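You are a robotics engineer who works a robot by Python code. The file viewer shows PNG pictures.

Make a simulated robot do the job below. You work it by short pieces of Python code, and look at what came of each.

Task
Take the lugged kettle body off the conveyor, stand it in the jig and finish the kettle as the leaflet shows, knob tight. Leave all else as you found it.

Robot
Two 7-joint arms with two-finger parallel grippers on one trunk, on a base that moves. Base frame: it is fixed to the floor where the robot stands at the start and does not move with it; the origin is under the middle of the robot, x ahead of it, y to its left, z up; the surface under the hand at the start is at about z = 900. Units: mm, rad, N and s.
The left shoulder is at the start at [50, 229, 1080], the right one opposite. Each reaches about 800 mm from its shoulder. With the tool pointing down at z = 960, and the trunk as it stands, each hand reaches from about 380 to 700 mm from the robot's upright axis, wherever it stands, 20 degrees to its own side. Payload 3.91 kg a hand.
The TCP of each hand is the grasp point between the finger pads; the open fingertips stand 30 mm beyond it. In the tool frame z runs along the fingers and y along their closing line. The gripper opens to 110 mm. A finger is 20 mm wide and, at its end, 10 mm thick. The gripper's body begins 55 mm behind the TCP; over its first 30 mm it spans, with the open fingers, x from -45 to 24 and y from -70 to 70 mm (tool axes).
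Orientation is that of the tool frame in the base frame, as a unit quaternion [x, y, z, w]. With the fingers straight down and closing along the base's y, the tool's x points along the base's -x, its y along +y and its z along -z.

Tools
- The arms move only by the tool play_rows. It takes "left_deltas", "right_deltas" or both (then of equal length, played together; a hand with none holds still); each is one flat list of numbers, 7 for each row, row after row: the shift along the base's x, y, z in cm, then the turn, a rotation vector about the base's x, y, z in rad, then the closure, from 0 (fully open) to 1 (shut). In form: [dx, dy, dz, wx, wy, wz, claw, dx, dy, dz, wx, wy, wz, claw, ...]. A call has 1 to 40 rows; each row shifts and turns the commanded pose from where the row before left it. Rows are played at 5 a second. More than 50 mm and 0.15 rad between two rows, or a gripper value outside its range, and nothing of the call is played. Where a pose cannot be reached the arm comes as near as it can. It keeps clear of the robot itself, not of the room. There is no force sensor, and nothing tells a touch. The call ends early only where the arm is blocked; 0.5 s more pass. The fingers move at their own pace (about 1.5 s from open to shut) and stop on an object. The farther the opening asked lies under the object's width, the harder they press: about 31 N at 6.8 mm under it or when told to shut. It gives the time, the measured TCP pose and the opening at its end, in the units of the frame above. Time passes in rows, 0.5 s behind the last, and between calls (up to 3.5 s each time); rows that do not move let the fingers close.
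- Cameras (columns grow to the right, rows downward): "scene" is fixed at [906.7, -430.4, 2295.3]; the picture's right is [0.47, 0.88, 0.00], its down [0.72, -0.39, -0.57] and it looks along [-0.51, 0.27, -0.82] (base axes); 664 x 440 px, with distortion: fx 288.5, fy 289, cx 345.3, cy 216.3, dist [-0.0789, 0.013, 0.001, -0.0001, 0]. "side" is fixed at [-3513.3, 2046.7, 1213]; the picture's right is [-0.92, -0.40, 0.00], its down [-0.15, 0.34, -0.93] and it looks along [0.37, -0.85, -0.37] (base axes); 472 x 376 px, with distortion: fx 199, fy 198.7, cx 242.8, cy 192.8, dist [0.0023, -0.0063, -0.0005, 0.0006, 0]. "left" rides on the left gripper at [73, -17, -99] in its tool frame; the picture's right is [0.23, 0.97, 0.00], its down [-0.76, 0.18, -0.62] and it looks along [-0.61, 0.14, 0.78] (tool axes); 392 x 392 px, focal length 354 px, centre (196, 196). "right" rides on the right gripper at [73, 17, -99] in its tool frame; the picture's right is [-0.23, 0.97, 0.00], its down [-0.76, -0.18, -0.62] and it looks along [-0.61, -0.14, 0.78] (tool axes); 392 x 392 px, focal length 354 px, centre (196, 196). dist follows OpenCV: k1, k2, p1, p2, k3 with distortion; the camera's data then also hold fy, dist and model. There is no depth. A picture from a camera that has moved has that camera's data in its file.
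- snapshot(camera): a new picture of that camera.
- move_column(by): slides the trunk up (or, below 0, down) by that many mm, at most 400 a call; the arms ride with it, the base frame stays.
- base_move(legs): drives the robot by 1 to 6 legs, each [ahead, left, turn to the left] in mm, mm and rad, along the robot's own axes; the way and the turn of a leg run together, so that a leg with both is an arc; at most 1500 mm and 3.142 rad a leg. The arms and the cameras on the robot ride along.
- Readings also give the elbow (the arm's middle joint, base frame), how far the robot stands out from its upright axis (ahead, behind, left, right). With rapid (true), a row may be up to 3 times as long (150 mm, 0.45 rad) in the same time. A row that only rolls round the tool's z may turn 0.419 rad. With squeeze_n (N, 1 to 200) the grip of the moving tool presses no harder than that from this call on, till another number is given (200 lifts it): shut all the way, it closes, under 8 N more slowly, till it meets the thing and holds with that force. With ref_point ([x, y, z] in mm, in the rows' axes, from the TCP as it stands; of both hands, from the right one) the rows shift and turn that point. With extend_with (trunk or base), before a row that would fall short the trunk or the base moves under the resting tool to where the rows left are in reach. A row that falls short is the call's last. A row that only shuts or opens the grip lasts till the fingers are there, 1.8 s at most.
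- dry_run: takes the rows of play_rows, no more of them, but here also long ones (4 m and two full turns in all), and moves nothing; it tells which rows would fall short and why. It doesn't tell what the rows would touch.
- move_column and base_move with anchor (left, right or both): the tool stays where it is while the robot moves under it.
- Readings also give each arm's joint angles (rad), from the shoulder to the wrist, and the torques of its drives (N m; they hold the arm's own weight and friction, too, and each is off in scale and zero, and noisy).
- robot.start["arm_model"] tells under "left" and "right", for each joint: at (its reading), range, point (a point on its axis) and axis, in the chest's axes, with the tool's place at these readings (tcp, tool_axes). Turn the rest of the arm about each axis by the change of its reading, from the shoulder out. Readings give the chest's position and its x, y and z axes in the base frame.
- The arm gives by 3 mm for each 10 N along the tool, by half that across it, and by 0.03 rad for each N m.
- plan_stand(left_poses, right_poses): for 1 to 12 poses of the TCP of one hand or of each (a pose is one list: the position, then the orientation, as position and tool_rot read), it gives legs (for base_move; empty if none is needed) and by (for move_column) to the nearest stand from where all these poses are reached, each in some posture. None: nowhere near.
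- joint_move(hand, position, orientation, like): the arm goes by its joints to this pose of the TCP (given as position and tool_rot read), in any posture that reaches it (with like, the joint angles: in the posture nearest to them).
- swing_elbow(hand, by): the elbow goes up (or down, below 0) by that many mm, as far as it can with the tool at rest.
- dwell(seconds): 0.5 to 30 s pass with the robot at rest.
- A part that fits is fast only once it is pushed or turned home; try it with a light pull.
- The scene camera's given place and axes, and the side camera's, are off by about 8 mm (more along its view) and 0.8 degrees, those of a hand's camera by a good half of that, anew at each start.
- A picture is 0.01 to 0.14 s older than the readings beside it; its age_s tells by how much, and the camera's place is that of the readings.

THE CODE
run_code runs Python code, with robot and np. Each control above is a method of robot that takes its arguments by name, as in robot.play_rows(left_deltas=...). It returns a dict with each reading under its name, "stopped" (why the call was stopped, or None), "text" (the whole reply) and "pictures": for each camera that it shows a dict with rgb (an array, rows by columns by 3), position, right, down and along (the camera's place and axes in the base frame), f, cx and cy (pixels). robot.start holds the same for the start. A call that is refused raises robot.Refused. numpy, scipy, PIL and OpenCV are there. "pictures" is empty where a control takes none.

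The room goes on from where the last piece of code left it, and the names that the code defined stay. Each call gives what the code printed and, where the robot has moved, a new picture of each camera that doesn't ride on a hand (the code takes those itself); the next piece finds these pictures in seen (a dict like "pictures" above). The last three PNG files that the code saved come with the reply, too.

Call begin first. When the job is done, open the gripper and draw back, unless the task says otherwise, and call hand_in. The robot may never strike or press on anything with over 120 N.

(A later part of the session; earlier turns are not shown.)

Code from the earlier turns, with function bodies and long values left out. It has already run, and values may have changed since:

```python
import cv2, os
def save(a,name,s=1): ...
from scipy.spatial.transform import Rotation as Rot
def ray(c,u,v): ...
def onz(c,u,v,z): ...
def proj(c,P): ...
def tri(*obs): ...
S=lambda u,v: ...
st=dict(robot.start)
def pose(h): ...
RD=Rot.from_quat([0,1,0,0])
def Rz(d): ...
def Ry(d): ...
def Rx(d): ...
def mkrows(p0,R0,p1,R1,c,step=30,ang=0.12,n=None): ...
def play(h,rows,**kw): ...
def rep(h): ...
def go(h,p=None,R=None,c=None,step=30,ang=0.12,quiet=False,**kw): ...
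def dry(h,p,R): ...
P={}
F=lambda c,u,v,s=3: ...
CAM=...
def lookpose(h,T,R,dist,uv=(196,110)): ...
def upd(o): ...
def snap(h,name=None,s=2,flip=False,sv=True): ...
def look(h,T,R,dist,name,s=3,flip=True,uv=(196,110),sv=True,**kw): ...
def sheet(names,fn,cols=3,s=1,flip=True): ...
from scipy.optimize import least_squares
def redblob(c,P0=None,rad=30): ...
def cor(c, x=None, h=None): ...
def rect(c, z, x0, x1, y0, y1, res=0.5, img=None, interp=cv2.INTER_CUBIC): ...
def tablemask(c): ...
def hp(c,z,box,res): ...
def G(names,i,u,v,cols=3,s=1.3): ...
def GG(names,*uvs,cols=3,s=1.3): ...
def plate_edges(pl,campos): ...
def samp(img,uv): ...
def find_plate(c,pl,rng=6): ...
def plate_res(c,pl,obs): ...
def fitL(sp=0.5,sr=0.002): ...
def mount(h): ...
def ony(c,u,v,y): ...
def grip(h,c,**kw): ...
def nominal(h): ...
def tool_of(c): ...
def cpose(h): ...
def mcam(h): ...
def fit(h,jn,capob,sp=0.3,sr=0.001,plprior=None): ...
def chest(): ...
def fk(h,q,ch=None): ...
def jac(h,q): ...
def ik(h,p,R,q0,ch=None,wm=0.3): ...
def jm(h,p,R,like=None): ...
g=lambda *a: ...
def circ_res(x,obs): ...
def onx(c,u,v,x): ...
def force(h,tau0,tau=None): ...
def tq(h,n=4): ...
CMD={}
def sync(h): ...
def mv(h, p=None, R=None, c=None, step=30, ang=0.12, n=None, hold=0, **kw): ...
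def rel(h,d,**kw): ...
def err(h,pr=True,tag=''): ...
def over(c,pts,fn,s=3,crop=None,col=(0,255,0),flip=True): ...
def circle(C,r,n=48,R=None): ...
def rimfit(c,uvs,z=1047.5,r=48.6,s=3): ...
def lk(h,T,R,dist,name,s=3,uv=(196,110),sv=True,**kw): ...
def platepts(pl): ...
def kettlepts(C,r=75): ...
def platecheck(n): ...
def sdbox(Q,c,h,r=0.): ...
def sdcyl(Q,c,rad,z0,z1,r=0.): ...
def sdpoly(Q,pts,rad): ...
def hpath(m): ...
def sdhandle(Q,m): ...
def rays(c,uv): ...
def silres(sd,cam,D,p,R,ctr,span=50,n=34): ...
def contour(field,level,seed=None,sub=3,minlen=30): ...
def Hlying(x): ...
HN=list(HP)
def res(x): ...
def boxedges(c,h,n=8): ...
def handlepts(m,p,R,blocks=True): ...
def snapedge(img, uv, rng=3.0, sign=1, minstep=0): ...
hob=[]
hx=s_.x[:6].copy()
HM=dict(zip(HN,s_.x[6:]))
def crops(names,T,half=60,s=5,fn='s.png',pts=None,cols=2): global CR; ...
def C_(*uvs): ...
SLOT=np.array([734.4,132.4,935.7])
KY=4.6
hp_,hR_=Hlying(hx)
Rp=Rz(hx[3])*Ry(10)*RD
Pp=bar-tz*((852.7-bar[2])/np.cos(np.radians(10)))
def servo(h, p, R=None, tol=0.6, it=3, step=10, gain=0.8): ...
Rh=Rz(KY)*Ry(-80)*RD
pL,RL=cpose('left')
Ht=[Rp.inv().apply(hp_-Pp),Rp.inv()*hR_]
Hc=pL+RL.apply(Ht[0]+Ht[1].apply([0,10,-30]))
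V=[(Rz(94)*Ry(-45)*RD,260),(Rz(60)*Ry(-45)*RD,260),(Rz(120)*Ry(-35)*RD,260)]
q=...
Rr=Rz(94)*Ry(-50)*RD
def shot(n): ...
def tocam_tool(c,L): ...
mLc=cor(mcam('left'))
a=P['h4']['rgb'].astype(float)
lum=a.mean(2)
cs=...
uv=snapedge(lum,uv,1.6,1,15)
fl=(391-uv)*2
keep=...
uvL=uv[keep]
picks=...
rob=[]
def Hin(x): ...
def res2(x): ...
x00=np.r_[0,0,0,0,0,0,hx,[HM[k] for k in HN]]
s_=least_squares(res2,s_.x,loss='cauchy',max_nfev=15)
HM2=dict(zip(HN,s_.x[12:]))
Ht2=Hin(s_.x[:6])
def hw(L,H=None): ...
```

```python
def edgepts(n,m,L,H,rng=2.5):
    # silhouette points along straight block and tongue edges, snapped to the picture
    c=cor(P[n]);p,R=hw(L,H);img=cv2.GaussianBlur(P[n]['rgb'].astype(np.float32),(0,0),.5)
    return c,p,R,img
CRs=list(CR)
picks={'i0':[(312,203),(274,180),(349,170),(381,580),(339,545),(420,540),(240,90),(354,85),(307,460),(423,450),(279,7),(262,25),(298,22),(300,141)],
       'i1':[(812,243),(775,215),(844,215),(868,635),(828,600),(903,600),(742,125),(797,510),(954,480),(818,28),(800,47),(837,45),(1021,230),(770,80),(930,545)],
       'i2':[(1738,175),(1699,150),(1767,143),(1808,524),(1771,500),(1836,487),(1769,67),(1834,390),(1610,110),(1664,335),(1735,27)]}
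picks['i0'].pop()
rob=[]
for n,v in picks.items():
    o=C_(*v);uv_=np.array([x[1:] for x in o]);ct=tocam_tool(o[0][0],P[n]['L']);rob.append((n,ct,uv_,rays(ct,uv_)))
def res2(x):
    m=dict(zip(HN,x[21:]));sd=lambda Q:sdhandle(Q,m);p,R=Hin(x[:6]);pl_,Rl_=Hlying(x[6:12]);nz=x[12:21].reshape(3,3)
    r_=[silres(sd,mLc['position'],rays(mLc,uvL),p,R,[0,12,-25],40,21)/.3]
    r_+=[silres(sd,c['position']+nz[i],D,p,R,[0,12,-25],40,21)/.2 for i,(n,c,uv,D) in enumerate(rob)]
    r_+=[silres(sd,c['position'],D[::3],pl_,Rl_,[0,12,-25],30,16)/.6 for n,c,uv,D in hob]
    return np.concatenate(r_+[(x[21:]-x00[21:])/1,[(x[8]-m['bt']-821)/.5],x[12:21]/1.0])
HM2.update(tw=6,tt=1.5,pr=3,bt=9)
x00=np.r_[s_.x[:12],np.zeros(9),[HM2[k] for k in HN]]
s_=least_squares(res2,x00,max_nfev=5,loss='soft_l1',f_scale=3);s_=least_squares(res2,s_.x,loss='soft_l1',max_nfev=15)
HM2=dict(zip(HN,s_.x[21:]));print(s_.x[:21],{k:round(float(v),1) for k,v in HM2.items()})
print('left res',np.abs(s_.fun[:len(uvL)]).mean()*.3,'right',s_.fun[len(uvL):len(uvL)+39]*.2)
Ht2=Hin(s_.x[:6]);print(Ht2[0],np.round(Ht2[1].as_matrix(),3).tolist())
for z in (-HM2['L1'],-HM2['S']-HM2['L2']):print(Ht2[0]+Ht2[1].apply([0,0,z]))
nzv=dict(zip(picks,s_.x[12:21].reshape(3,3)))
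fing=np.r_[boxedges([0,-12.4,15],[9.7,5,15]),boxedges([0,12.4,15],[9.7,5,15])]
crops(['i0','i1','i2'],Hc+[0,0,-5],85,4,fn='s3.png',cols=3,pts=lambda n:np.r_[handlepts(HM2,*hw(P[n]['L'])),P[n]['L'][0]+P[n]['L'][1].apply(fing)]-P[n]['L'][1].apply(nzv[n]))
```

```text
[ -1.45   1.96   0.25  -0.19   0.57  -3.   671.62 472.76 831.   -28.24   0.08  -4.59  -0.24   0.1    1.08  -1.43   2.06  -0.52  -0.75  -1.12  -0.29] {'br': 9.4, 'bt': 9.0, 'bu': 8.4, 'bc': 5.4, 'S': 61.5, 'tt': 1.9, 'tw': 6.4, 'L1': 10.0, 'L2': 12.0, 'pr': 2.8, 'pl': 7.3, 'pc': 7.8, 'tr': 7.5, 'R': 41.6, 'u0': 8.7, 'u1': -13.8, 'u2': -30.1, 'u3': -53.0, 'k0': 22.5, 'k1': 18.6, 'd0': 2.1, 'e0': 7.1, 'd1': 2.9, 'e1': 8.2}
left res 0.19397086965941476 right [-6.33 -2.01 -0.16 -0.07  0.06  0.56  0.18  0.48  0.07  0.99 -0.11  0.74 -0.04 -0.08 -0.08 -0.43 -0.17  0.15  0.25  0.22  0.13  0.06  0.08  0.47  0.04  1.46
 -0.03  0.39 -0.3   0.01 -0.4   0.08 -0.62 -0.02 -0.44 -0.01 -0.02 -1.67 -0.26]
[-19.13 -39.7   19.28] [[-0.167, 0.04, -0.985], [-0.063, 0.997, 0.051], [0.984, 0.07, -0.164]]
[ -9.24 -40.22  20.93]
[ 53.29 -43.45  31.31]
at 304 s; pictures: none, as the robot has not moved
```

View /workdir/runs/start0/s3.png

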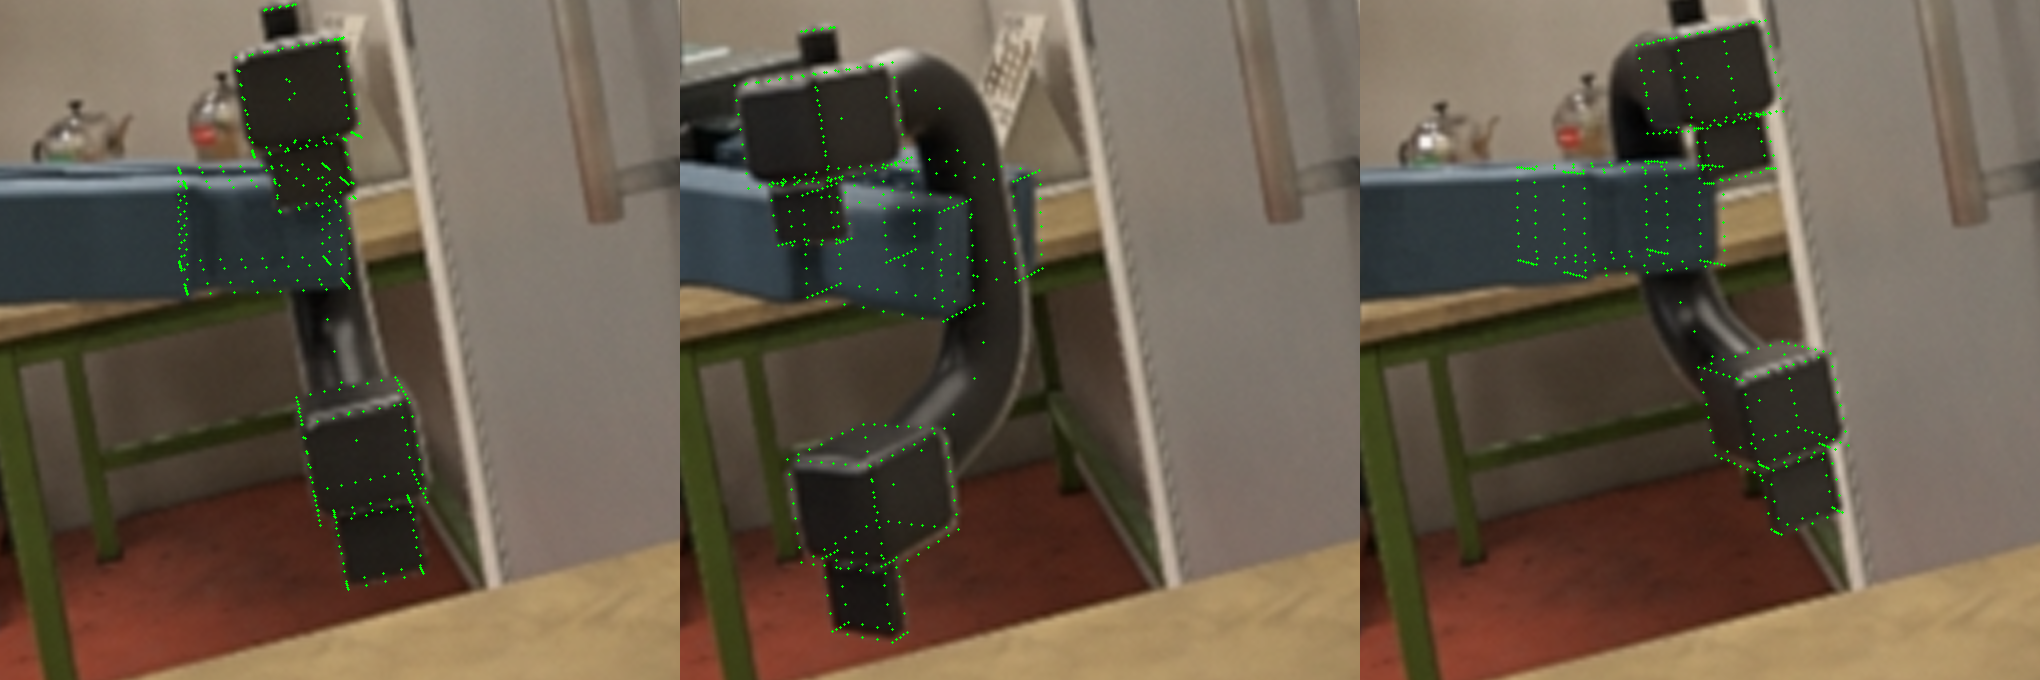

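```python
mv('right',[690,-60,1140],Rz(50)*Ry(-20)*RD)
RK=Rz(KY)
def htool(t=0,r=0,u=0,dR=None):
    Rw=RK if dR is None else RK*dR
    R=Rw*Ht2[1].inv();return SLOT+RK.apply([t,r,u])-R.apply(Ht2[0]),R
p,R=htool(0,50,45);print(p,R.apply([0,0,1]),'cam',p+R.apply([73,-17,-99]))
mv('left',p+[0,20,40],R,step=20);mv('left',p,R,step=15)
mv('left',*htool(0,20,21),step=10)
servo('left',*htool(0,0,20),step=5);rep('left');print(st['left_elbow'])
def lugpts():
    o=[]
    for z in (0,-61.5):
        o+=[boxedges([0,0,z-5.3],[10.2,5,5.3]),boxedges([0,0,z],[7.2,2.2,0],6)]
    return SLOT+RK.apply(np.concatenate(o))
def hview(n,s=4):
    c=snap('left',n,sv=False);a=over(c,[[0,0,-9e4]],None,s,(190,140,392,392));b=over(c,np.r_[lugpts(),handlepts(HM2,*hw(tool_of(c)),blocks=False)],None,s,(190,140,392,392))
    save(np.hstack([a,b]),n+'.png')
hview('h5')
```

```text
[702.68 219.11 967.03] [ 0.98  0.15 -0.16] cam [596.21 189.47 910.44]
 left at [706.82 169.5  942.81] err [0.12 0.22 0.78] deg [ 0.18 -0.07  0.18] w 14.7 tq [12.66, -0.31, 5.18, 2.58, -1.06, -0.28, 0.05]
left p [705.9 170.5 941.7] x [-0.16  0.03 -0.99] y [-0.15  0.99  0.05] z [ 0.98  0.15 -0.16] w 14.7 q [ 1.07  0.33 -1.78  1.65 -0.36 -1.56  1.83] t 312.6
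[470.6, 420.9, 1075.5]
at 313 s; pictures: scene, side, h5.png
```

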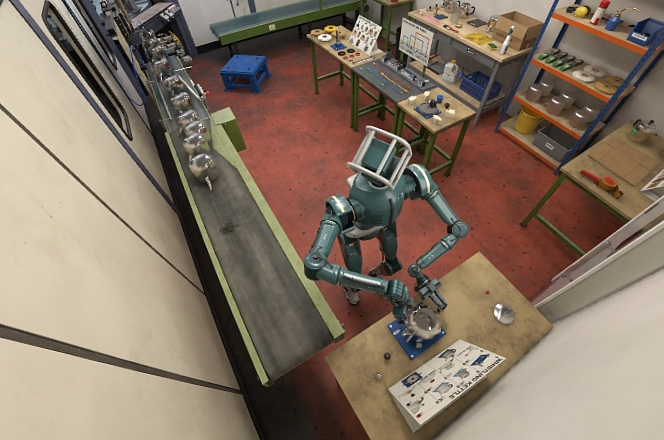

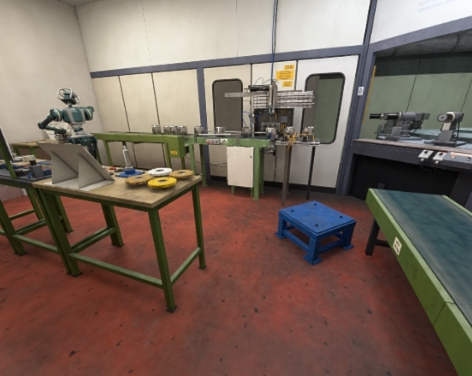

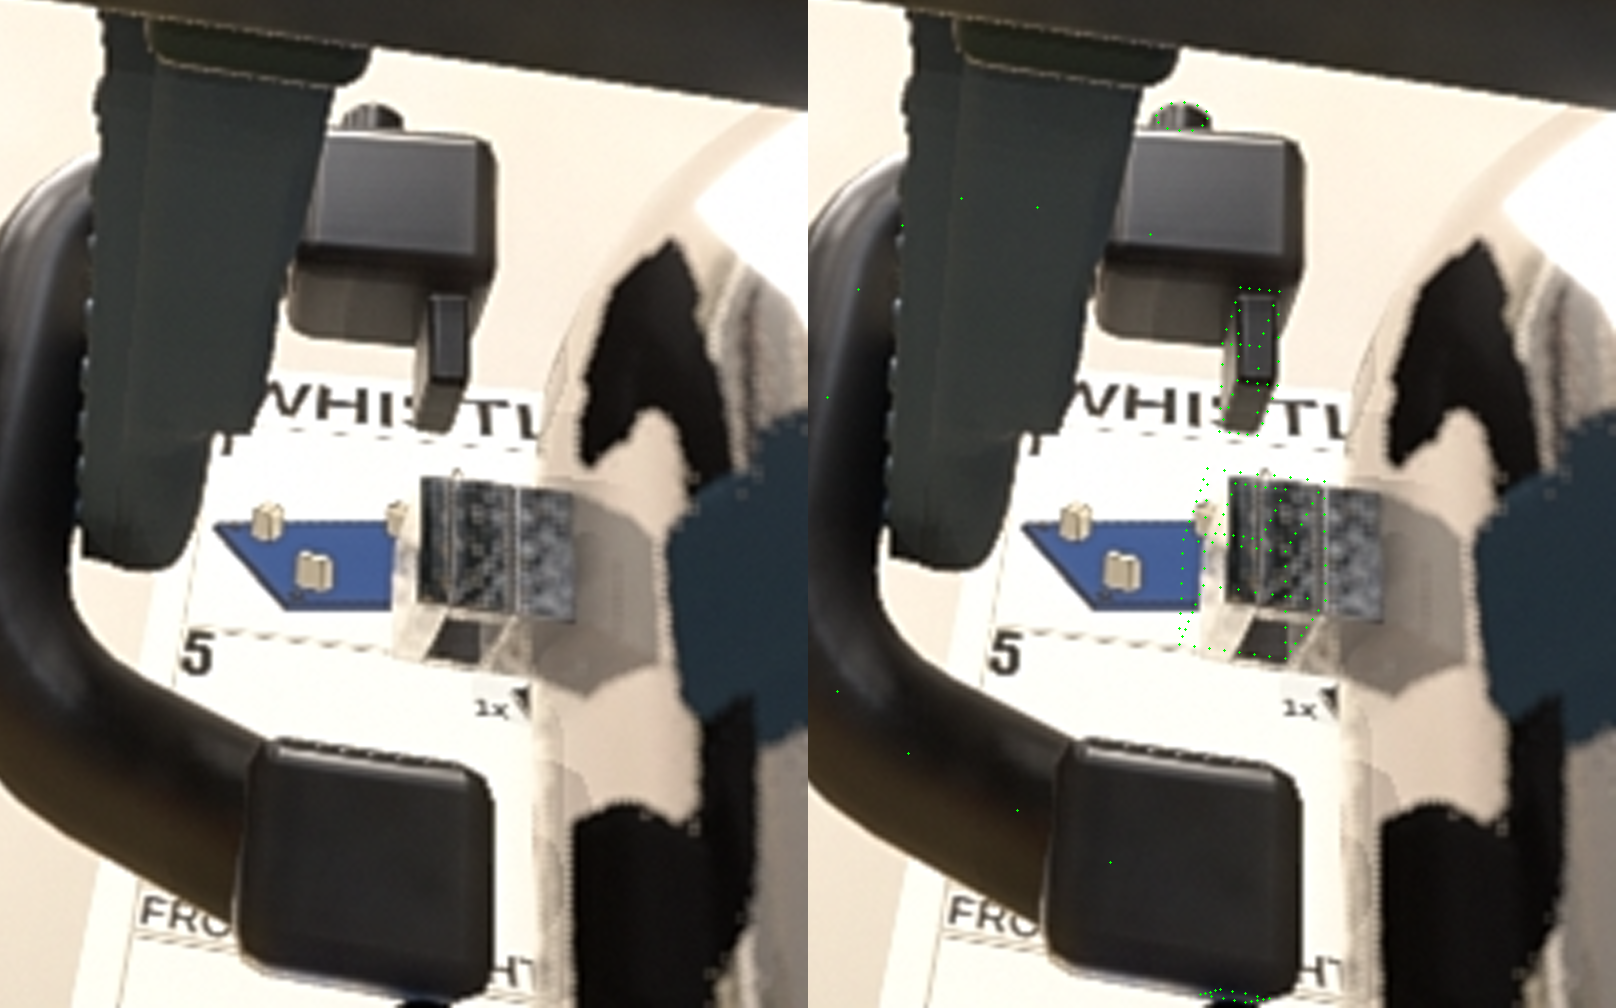

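```python
OFF=np.array([0,-2.1,0.])
mv('left',*htool(*(OFF+[0,0,17])),step=4,hold=1);hview('h6')
Tg=SLOT+RK.apply([0,-6,0])
def downpose(h,yaw,T,dist,uv=(196,60),lean=0):
    k=CAM[h];d=k['a']+k['r']*(uv[0]-196)/354.5+k['d']*(uv[1]-196)/354.5;d/=np.linalg.norm(d)
    R0=Rz(yaw)*RD;dw=R0.apply(d);tgt=np.array([0,np.sin(np.radians(lean)),-np.cos(np.radians(lean))])
    ax=np.cross(dw,tgt);R=Rot.from_rotvec(ax/np.linalg.norm(ax)*np.arccos(dw@tgt))*R0
    return np.array(T)-R.apply(k['p']+dist*d),R
for yaw in (100,130,160):
    p,R=downpose('right',yaw,Tg,255,lean=3);print(yaw,p,ik('right',p,R,np.array(st['right_joint angles'])),(p+R.apply([[0,65,30],[0,-65,30]])).round())
```

```text
100 [ 737.42  160.23 1075.51] (array([ 1.64, -0.4 , -1.57,  0.31,  1.42, -1.76, -1.07]), np.float64(13.640696532323226), np.float64(1.3816725541460073e-13)) [[ 673.  142. 1050.]
 [ 801.  163. 1043.]]
130 [ 716.69  156.08 1075.29] (array([ 1.74, -0.21, -1.78,  0.78,  1.62, -1.62, -1.3 ]), np.float64(0.007343110527896098), np.float64(0.18740550879759818)) [[ 671.  108. 1048.]
 [ 771.  191. 1044.]]
160 [ 700.74  142.16 1074.56] (array([ 1.78, -0.01, -1.78,  1.18,  1.56, -1.47, -1.61]), np.float64(0.0014981784784624662), np.float64(0.39423731410762686)) [[ 685.   78. 1047.]
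 [ 732.  199. 1045.]]
at 313 s; pictures: scene, side, h6.png
```

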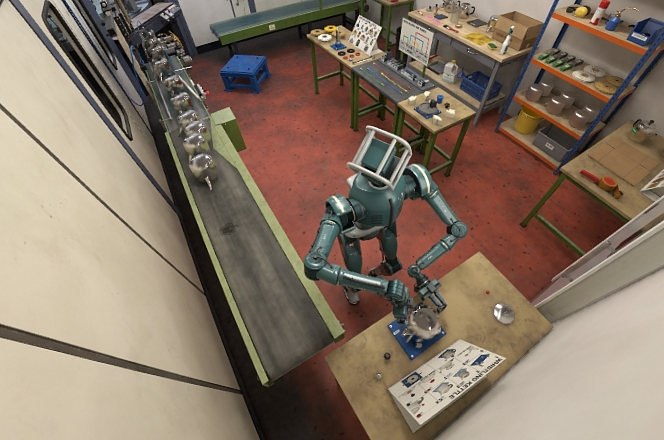

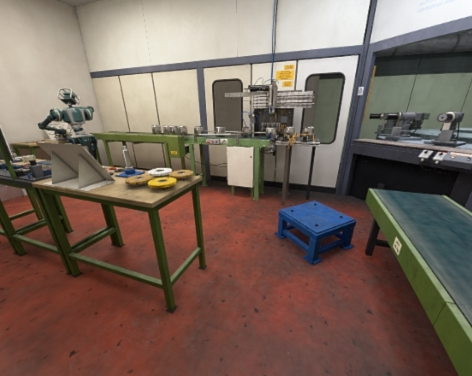

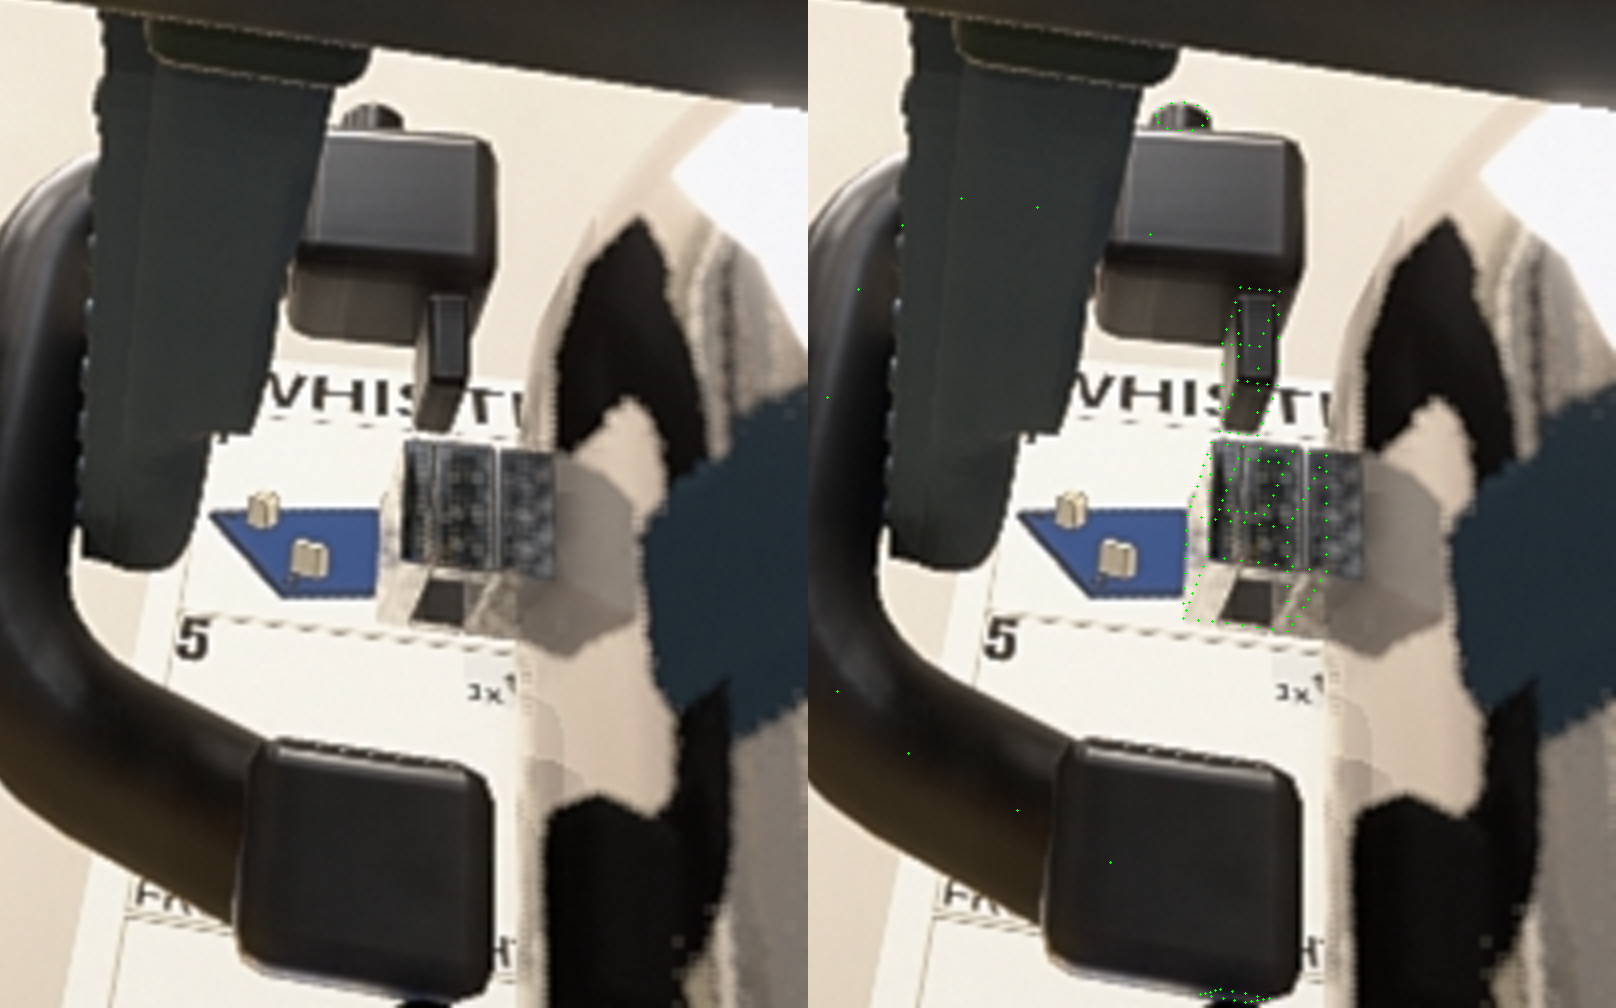

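```python
ims=[rect(cor(P[n]),935.6,719,749,118,143,0.06) for n in ('e0','e1','e2')]+[rect(cor(P[n]),874.4,719,749,118,143,0.06) for n in ('e0','e1','e2')]
save(np.vstack([np.hstack(ims[:3]),np.hstack(ims[3:])]),'s.png')
p,R=downpose('right',150,Tg,255,lean=3)
mv('right',[700,40,1130],Rz(110)*RD);mv('right',p+[0,0,35],R,step=20);mv('right',p,R,step=12,hold=2);rep('right')
c=snap('right','i3',sv=False);crops(['i3'],SLOT,45,10,fn='i3.png',cols=1)
```

```text
right p [ 705.5  147.7 1073.9] x [ 0.83 -0.49  0.27] y [-0.52 -0.86  0.03] z [ 0.22 -0.16 -0.96] w 109.9 q [ 1.82 -0.09 -1.87  1.06  1.66 -1.47 -1.49] t 318.8
at 319 s; pictures: scene, side, s.png, i3.png
```

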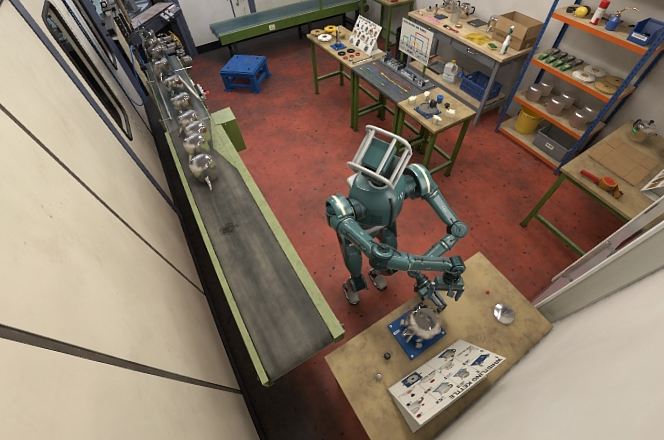

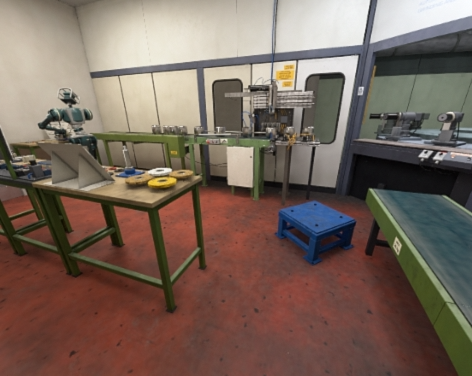

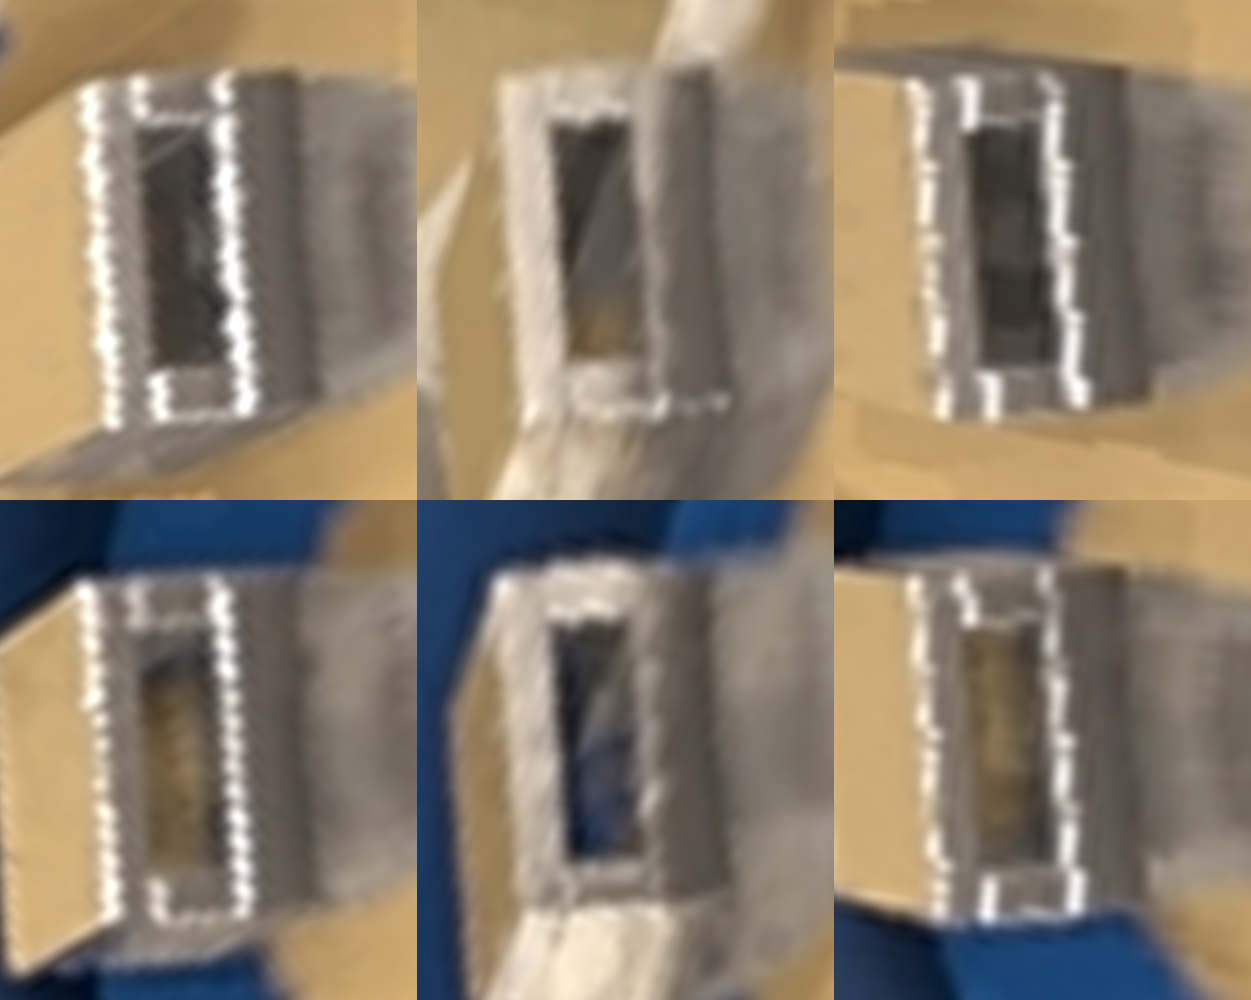

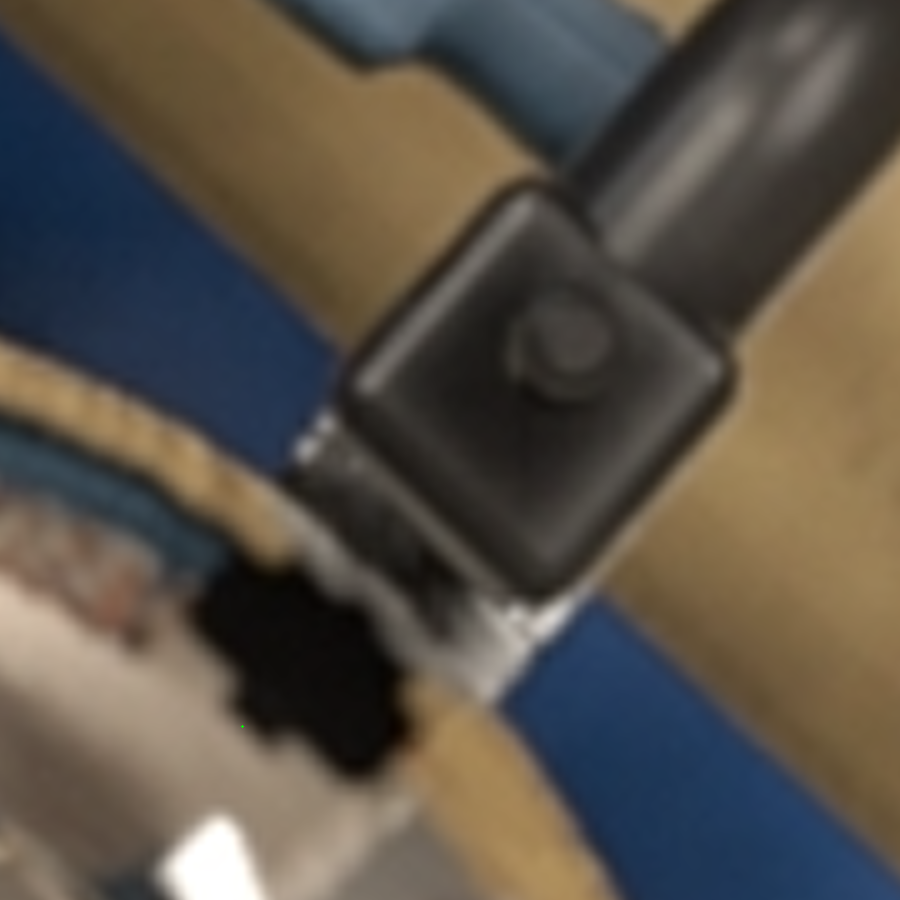

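```python
def kt(Q): return RK.inv().apply(np.array(Q)-SLOT)
zl=935.7
lug=[kt(onz(*C_(p_)[0],zl)) for p_ in ((325,420),(285,470),(575,612),(490,705))]
blk=[kt(onz(*C_(p_)[0],zl+17+14)) for p_ in ((340,385),(520,185),(560,590),(738,385))]
print(np.array(lug),np.array(blk),np.mean(lug,0),np.mean(blk,0),'peg',kt(onz(*C_((572,343))[0],zl+17+24)),'cam',kt(P['i3']['position']))
def hfit(n,picks):
    # lug corners in the handle's frame
    p,R=Ht2;out=[]
    for (u,v),t in picks:
        o,d=ray(mLc,391-(190+(u+.5)/4-.5),391-(140+(v+.5)/4-.5));o=R.inv().apply(o-p);d=R.inv().apply(d)
        out.append(o+d*(t-o[0])/d[0])
    return np.array(out)
print(hfit('h6',[((406,439),-10.2),((402,561),-10.2),((377,617),10.2),((434,441),-10.2),((497,447),-10.2),((557,452),-10.2),((432,578),-7.3),((477,582),-7.3),((431,380),-6.2),((467,382),-6.2)]))
```

```text
[[ -8.93  -4.48   0.  ]
 [ -8.77  -8.77   0.  ]
 [ 12.23  -2.35   0.  ]
 [ 11.77 -10.66   0.  ]] [[-8.29 -4.52 31.  ]
 [-7.94 11.98 31.  ]
 [ 9.55 -4.45 31.  ]
 [10.01 11.89 31.  ]] [ 1.57 -6.56  0.  ] [ 0.83  3.73 31.  ] peg [ 0.8   5.62 41.  ] cam [  0.63 -19.61 253.5 ]
[[-10.2    4.19 -17.77]
 [-10.2    4.16 -29.04]
 [ 10.2    4.11 -28.54]
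 [-10.2    1.74 -17.66]
 [-10.2   -3.71 -17.55]
 [-10.2   -8.84 -17.39]
 [ -7.3    1.24 -29.3 ]
 [ -7.3   -2.57 -29.14]
 [ -6.2    1.64  -9.88]
 [ -6.2   -1.66  -9.69]]
at 319 s; pictures: none, as the robot has not moved
```

```python
mv('right',CMD['right'][0]+[0,0,25],step=12)
OFF=OFF+[0.7,-1.0,0]
mv('left',*htool(*(OFF+[0,0,15])),step=3,hold=1);t0=np.array(st['left_joint torques']);hview('h7')
for u in (12.5,10.5,8.5,6.5,4.5):
    mv('left',*htool(*(OFF+[0,0,u])),step=2,hold=1);e,w=err('left');f=force('left',t0);print(u,'F',RK.inv().apply(f))
    if np.linalg.norm(f)>6:break
hview('h8')
```

```text
left at [707.96 168.25 936.01] err [0.32 2.01 1.48] deg [ 0.25 -0.05  0.14] w 14.7 tq [12.72, -0.57, 5.03, 2.75, -0.93, -0.25, 0.01]
12.5 F [0.31 0.15 0.09]
 left at [707.56 167.69 933.21] err [-0.08  1.45  0.68] deg [ 0.21 -0.17  0.29] w 14.7 tq [12.52, -0.65, 4.98, 2.49, -1.03, -0.28, 0.05]
10.5 F [ 0.4   0.1  -0.25]
 left at [705.77 167.48 930.77] err [-1.87  1.24  0.24] deg [ 0.08 -0.02  0.17] w 14.7 tq [12.57, -0.82, 4.81, 2.41, -0.98, -0.38, 0.02]
8.5 F [ 1.04 -0.36 -0.29]
 left at [706.85 167.89 928.44] err [-0.79  1.65 -0.09] deg [0.12 0.01 0.25] w 14.7 tq [12.44, -1.13, 4.9, 2.47, -0.98, -0.43, 0.0]
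6.5 F [ 1.58 -0.49 -0.53]
 left at [705.96 167.84 926.69] err [-1.68  1.6   0.16] deg [ 0.14 -0.12  0.18] w 14.7 tq [12.73, -0.9, 4.94, 2.49, -0.98, -0.42, -0.02]
4.5 F [ 1.16 -0.48 -0.5 ]
at 323 s; pictures: scene, side, h7.png, h8.png
```

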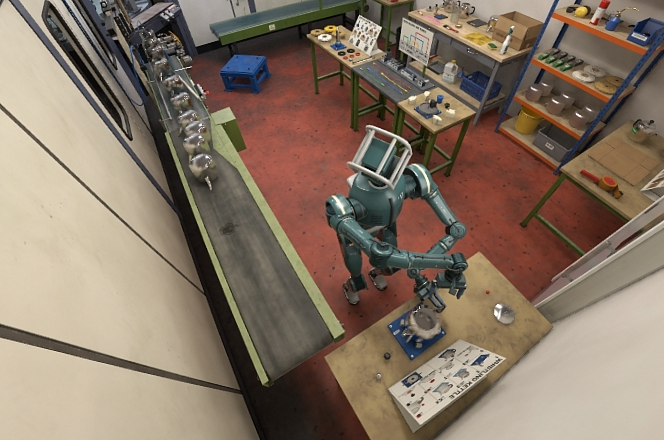

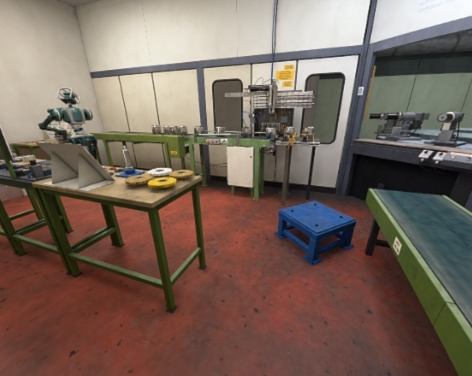

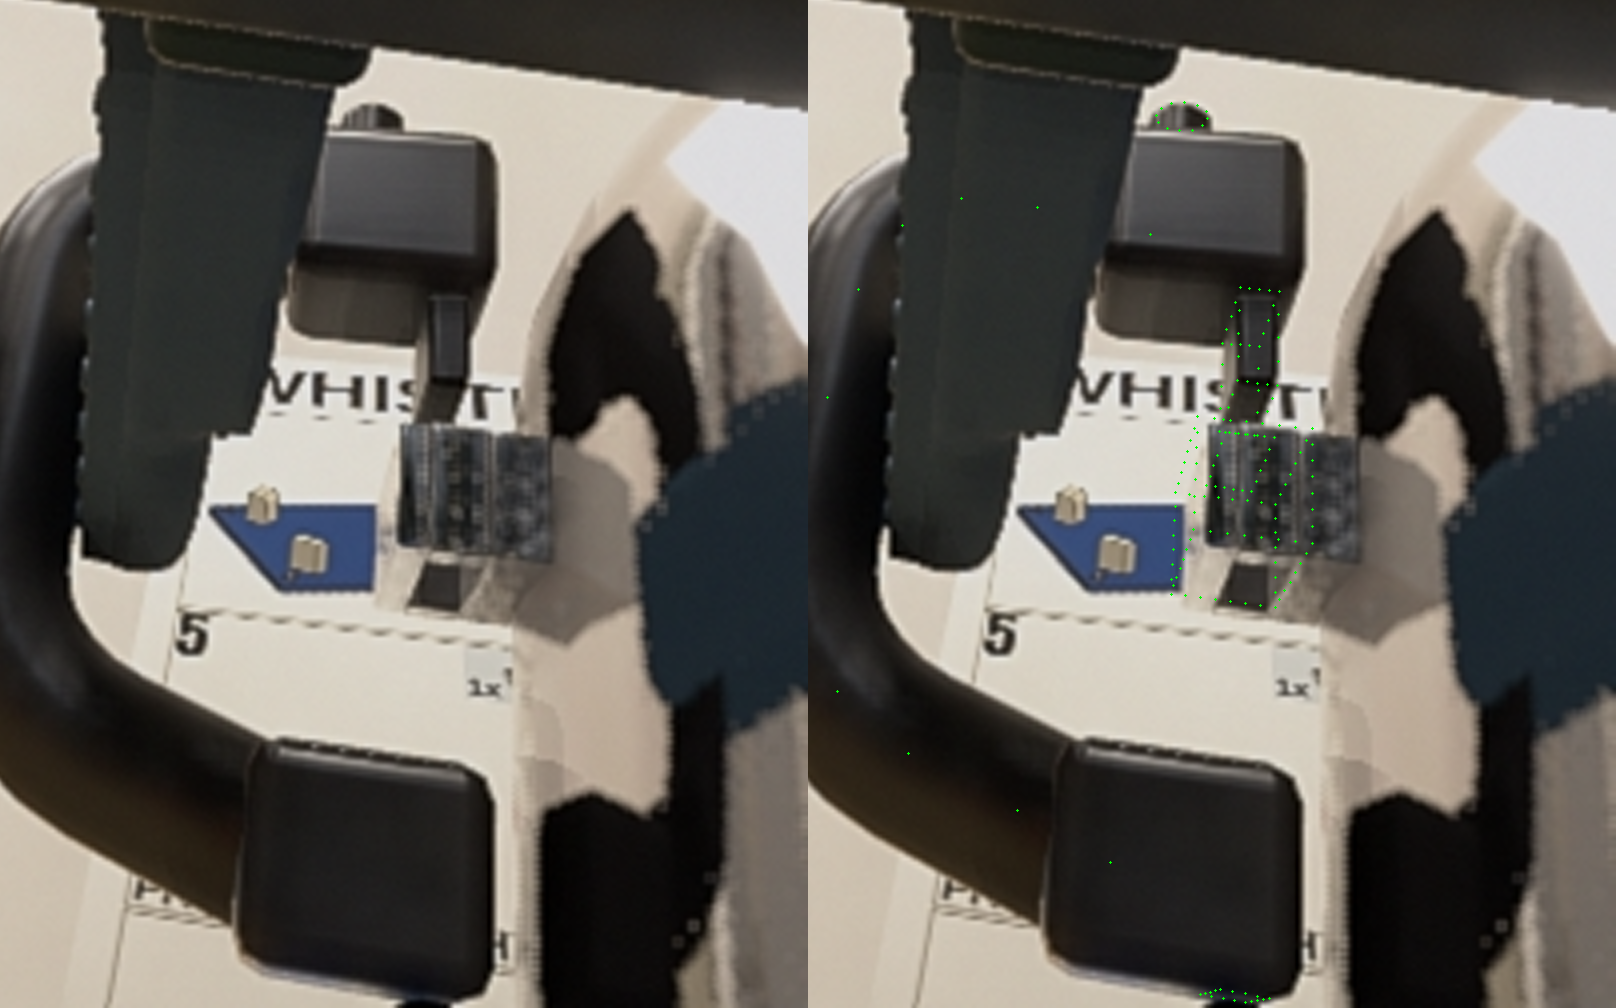

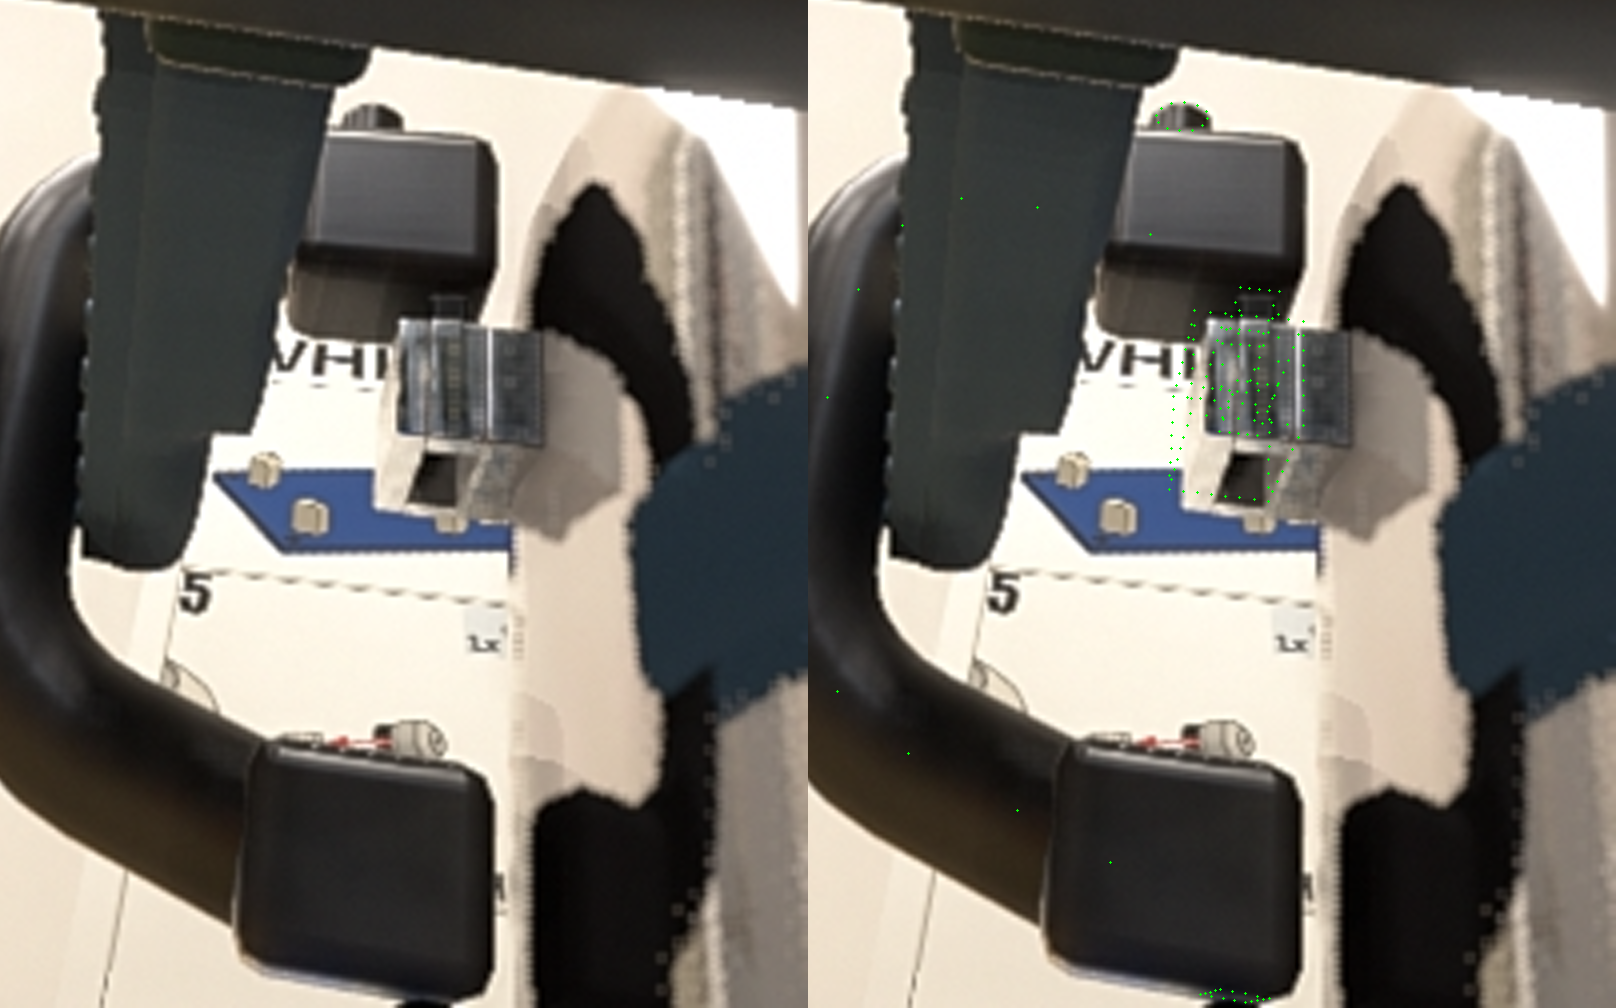

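```python
for u in (2.5,.5,-1.5,-3.5,-5.5,-7.5):
    mv('left',*htool(*(OFF+[0,0,u])),step=2,hold=1);e,w=err('left');f=force('left',t0);print(u,'F',RK.inv().apply(f))
    snap('left','p%d'%int(10-u),sv=False)
    if np.linalg.norm(f)>14:break
hview('h9')
```

```text
left at [706.75 167.43 926.41] err [-0.89  1.19  1.87] deg [ 0.1  -0.19  0.26] w 14.7 tq [11.9, -0.42, 4.61, 2.7, -0.73, -0.54, 0.0]
2.5 F [ 2.47 -1.41  0.25]
 left at [706.94 168.66 923.12] err [-0.69  2.42  0.59] deg [ 0.13 -0.14  0.18] w 14.7 tq [12.16, -0.77, 4.81, 2.24, -0.89, -0.42, -0.01]
0.5 F [ 1.09 -0.67  0.05]
 left at [706.67 168.77 922.37] err [-0.97  2.53  1.84] deg [ 0.12 -0.17  0.07] w 14.7 tq [12.45, 0.7, 4.95, 2.33, -0.74, -0.67, -0.04]
-1.5 F [ 0.83 -2.22  0.17]
 left at [705.34 167.15 921.71] err [-2.3   0.91  3.18] deg [ 0.05 -0.21  0.24] w 14.7 tq [9.57, -0.36, 3.67, 1.61, -0.05, 0.02, -0.09]
-3.5 F [-0.17 -0.09  5.28]
 left at [706.87 168.13 921.62] err [-0.77  1.89  5.09] deg [-0.33 -0.32  0.36] w 14.7 tq [8.96, -0.87, 2.91, 1.63, 0.16, 0.22, -0.14]
-5.5 F [0.53 0.56 6.68]
 left at [707.34 167.97 921.45] err [-0.3   1.73  6.92] deg [-0.28 -0.76  0.35] w 14.7 tq [6.94, -0.71, 1.94, 2.76, 0.72, 0.73, -0.2]
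-7.5 F [ 1.93  2.03 10.01]
at 326 s; pictures: scene, side, h9.png
```

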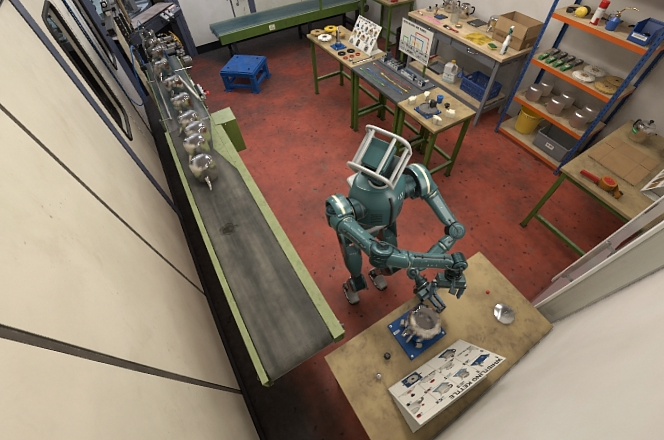

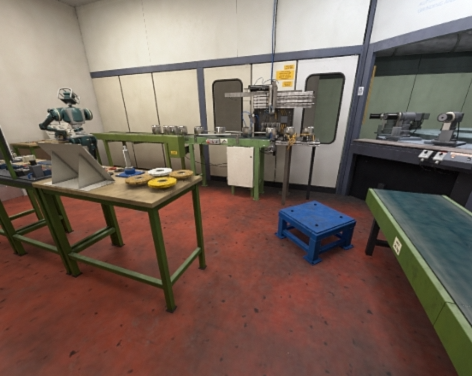

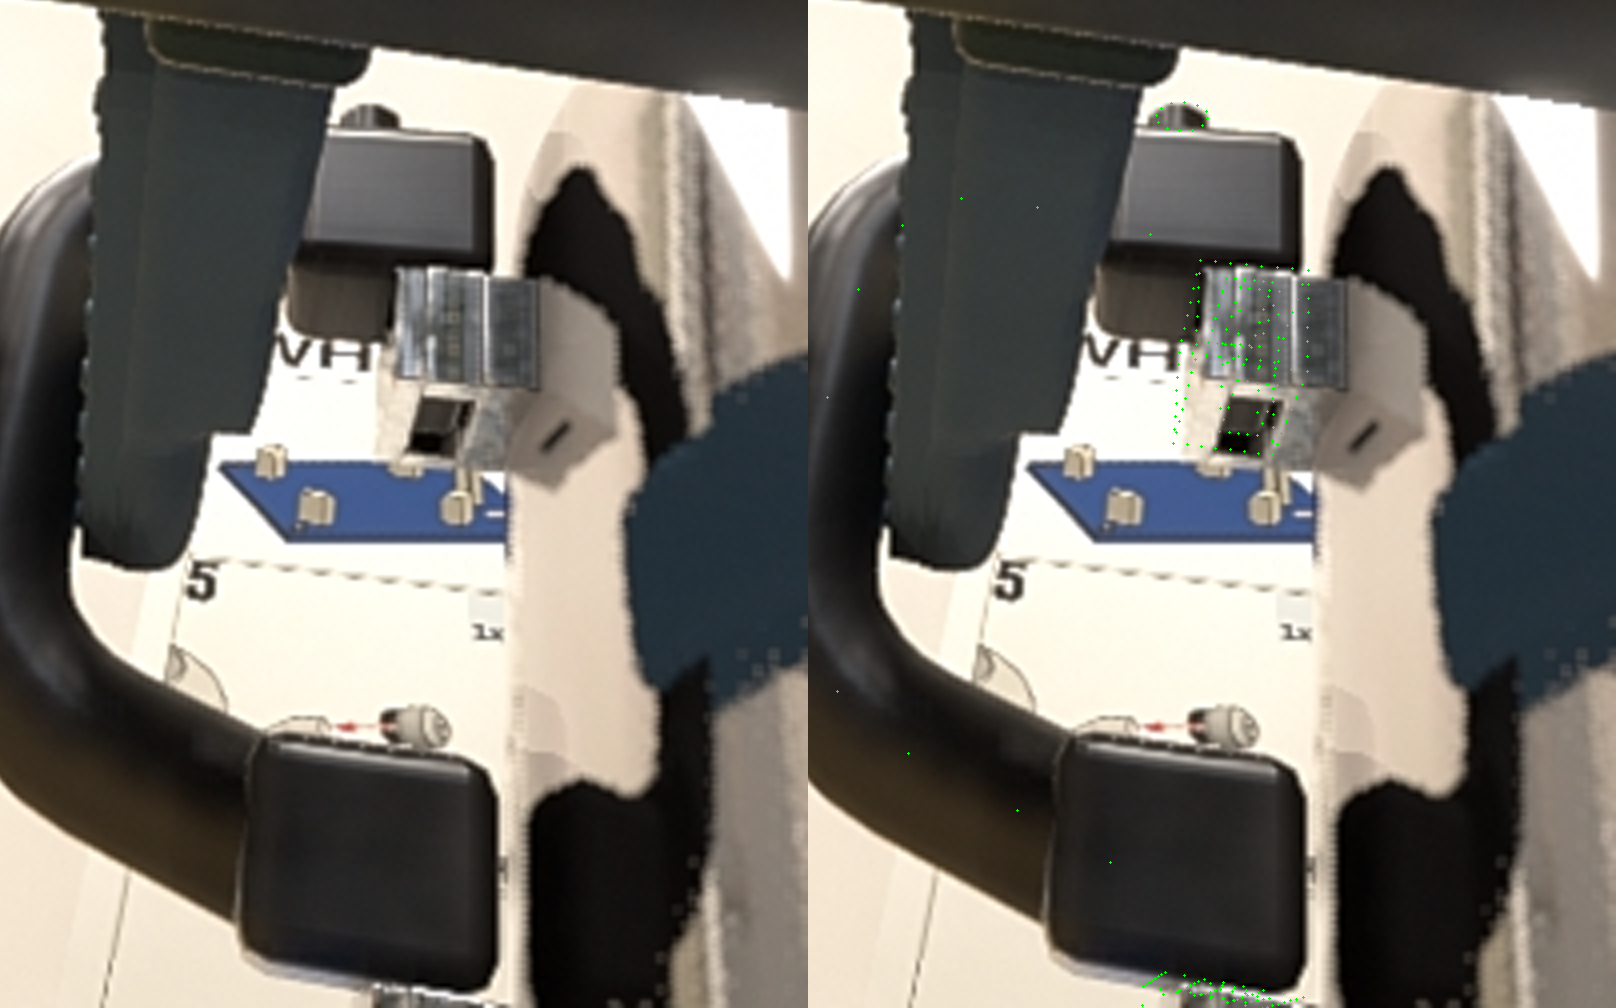

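```python
for u in (-3,0,2,4):
    mv('left',*htool(*(OFF+[0,0,u])),step=2,hold=1);e,w=err('left');f=force('left',t0);print(u,'F',RK.inv().apply(f))
hview('h10')
```

```text
left at [706.42 167.86 921.43] err [-1.22  1.62  2.4 ] deg [ 0.16 -0.57  0.36] w 14.7 tq [10.65, -1.21, 3.67, 2.54, -0.09, -0.01, -0.06]
-3 F [1.55 0.18 4.34]
 left at [706.59 166.87 923.83] err [-1.05  0.63  1.8 ] deg [ 0.25 -0.17  0.04] w 14.7 tq [14.19, -0.88, 5.53, 3.59, -1.08, -0.41, 0.08]
0 F [ 1.29 -0.09 -1.6 ]
 left at [706.85 166.41 922.9 ] err [-0.79  0.17 -1.13] deg [0.18 0.31 0.07] w 14.7 tq [14.71, -0.82, 6.15, 3.05, -1.42, -0.87, 0.21]
2 F [ 1.78 -1.71 -4.03]
 left at [706.23 166.53 925.99] err [-1.41  0.29 -0.05] deg [0.6  0.28 0.04] w 14.8 tq [14.64, -0.86, 6.64, 3.08, -1.76, -0.54, 0.45]
4 F [ 0.04  0.15 -4.56]
at 330 s; pictures: scene, side, h10.png
```

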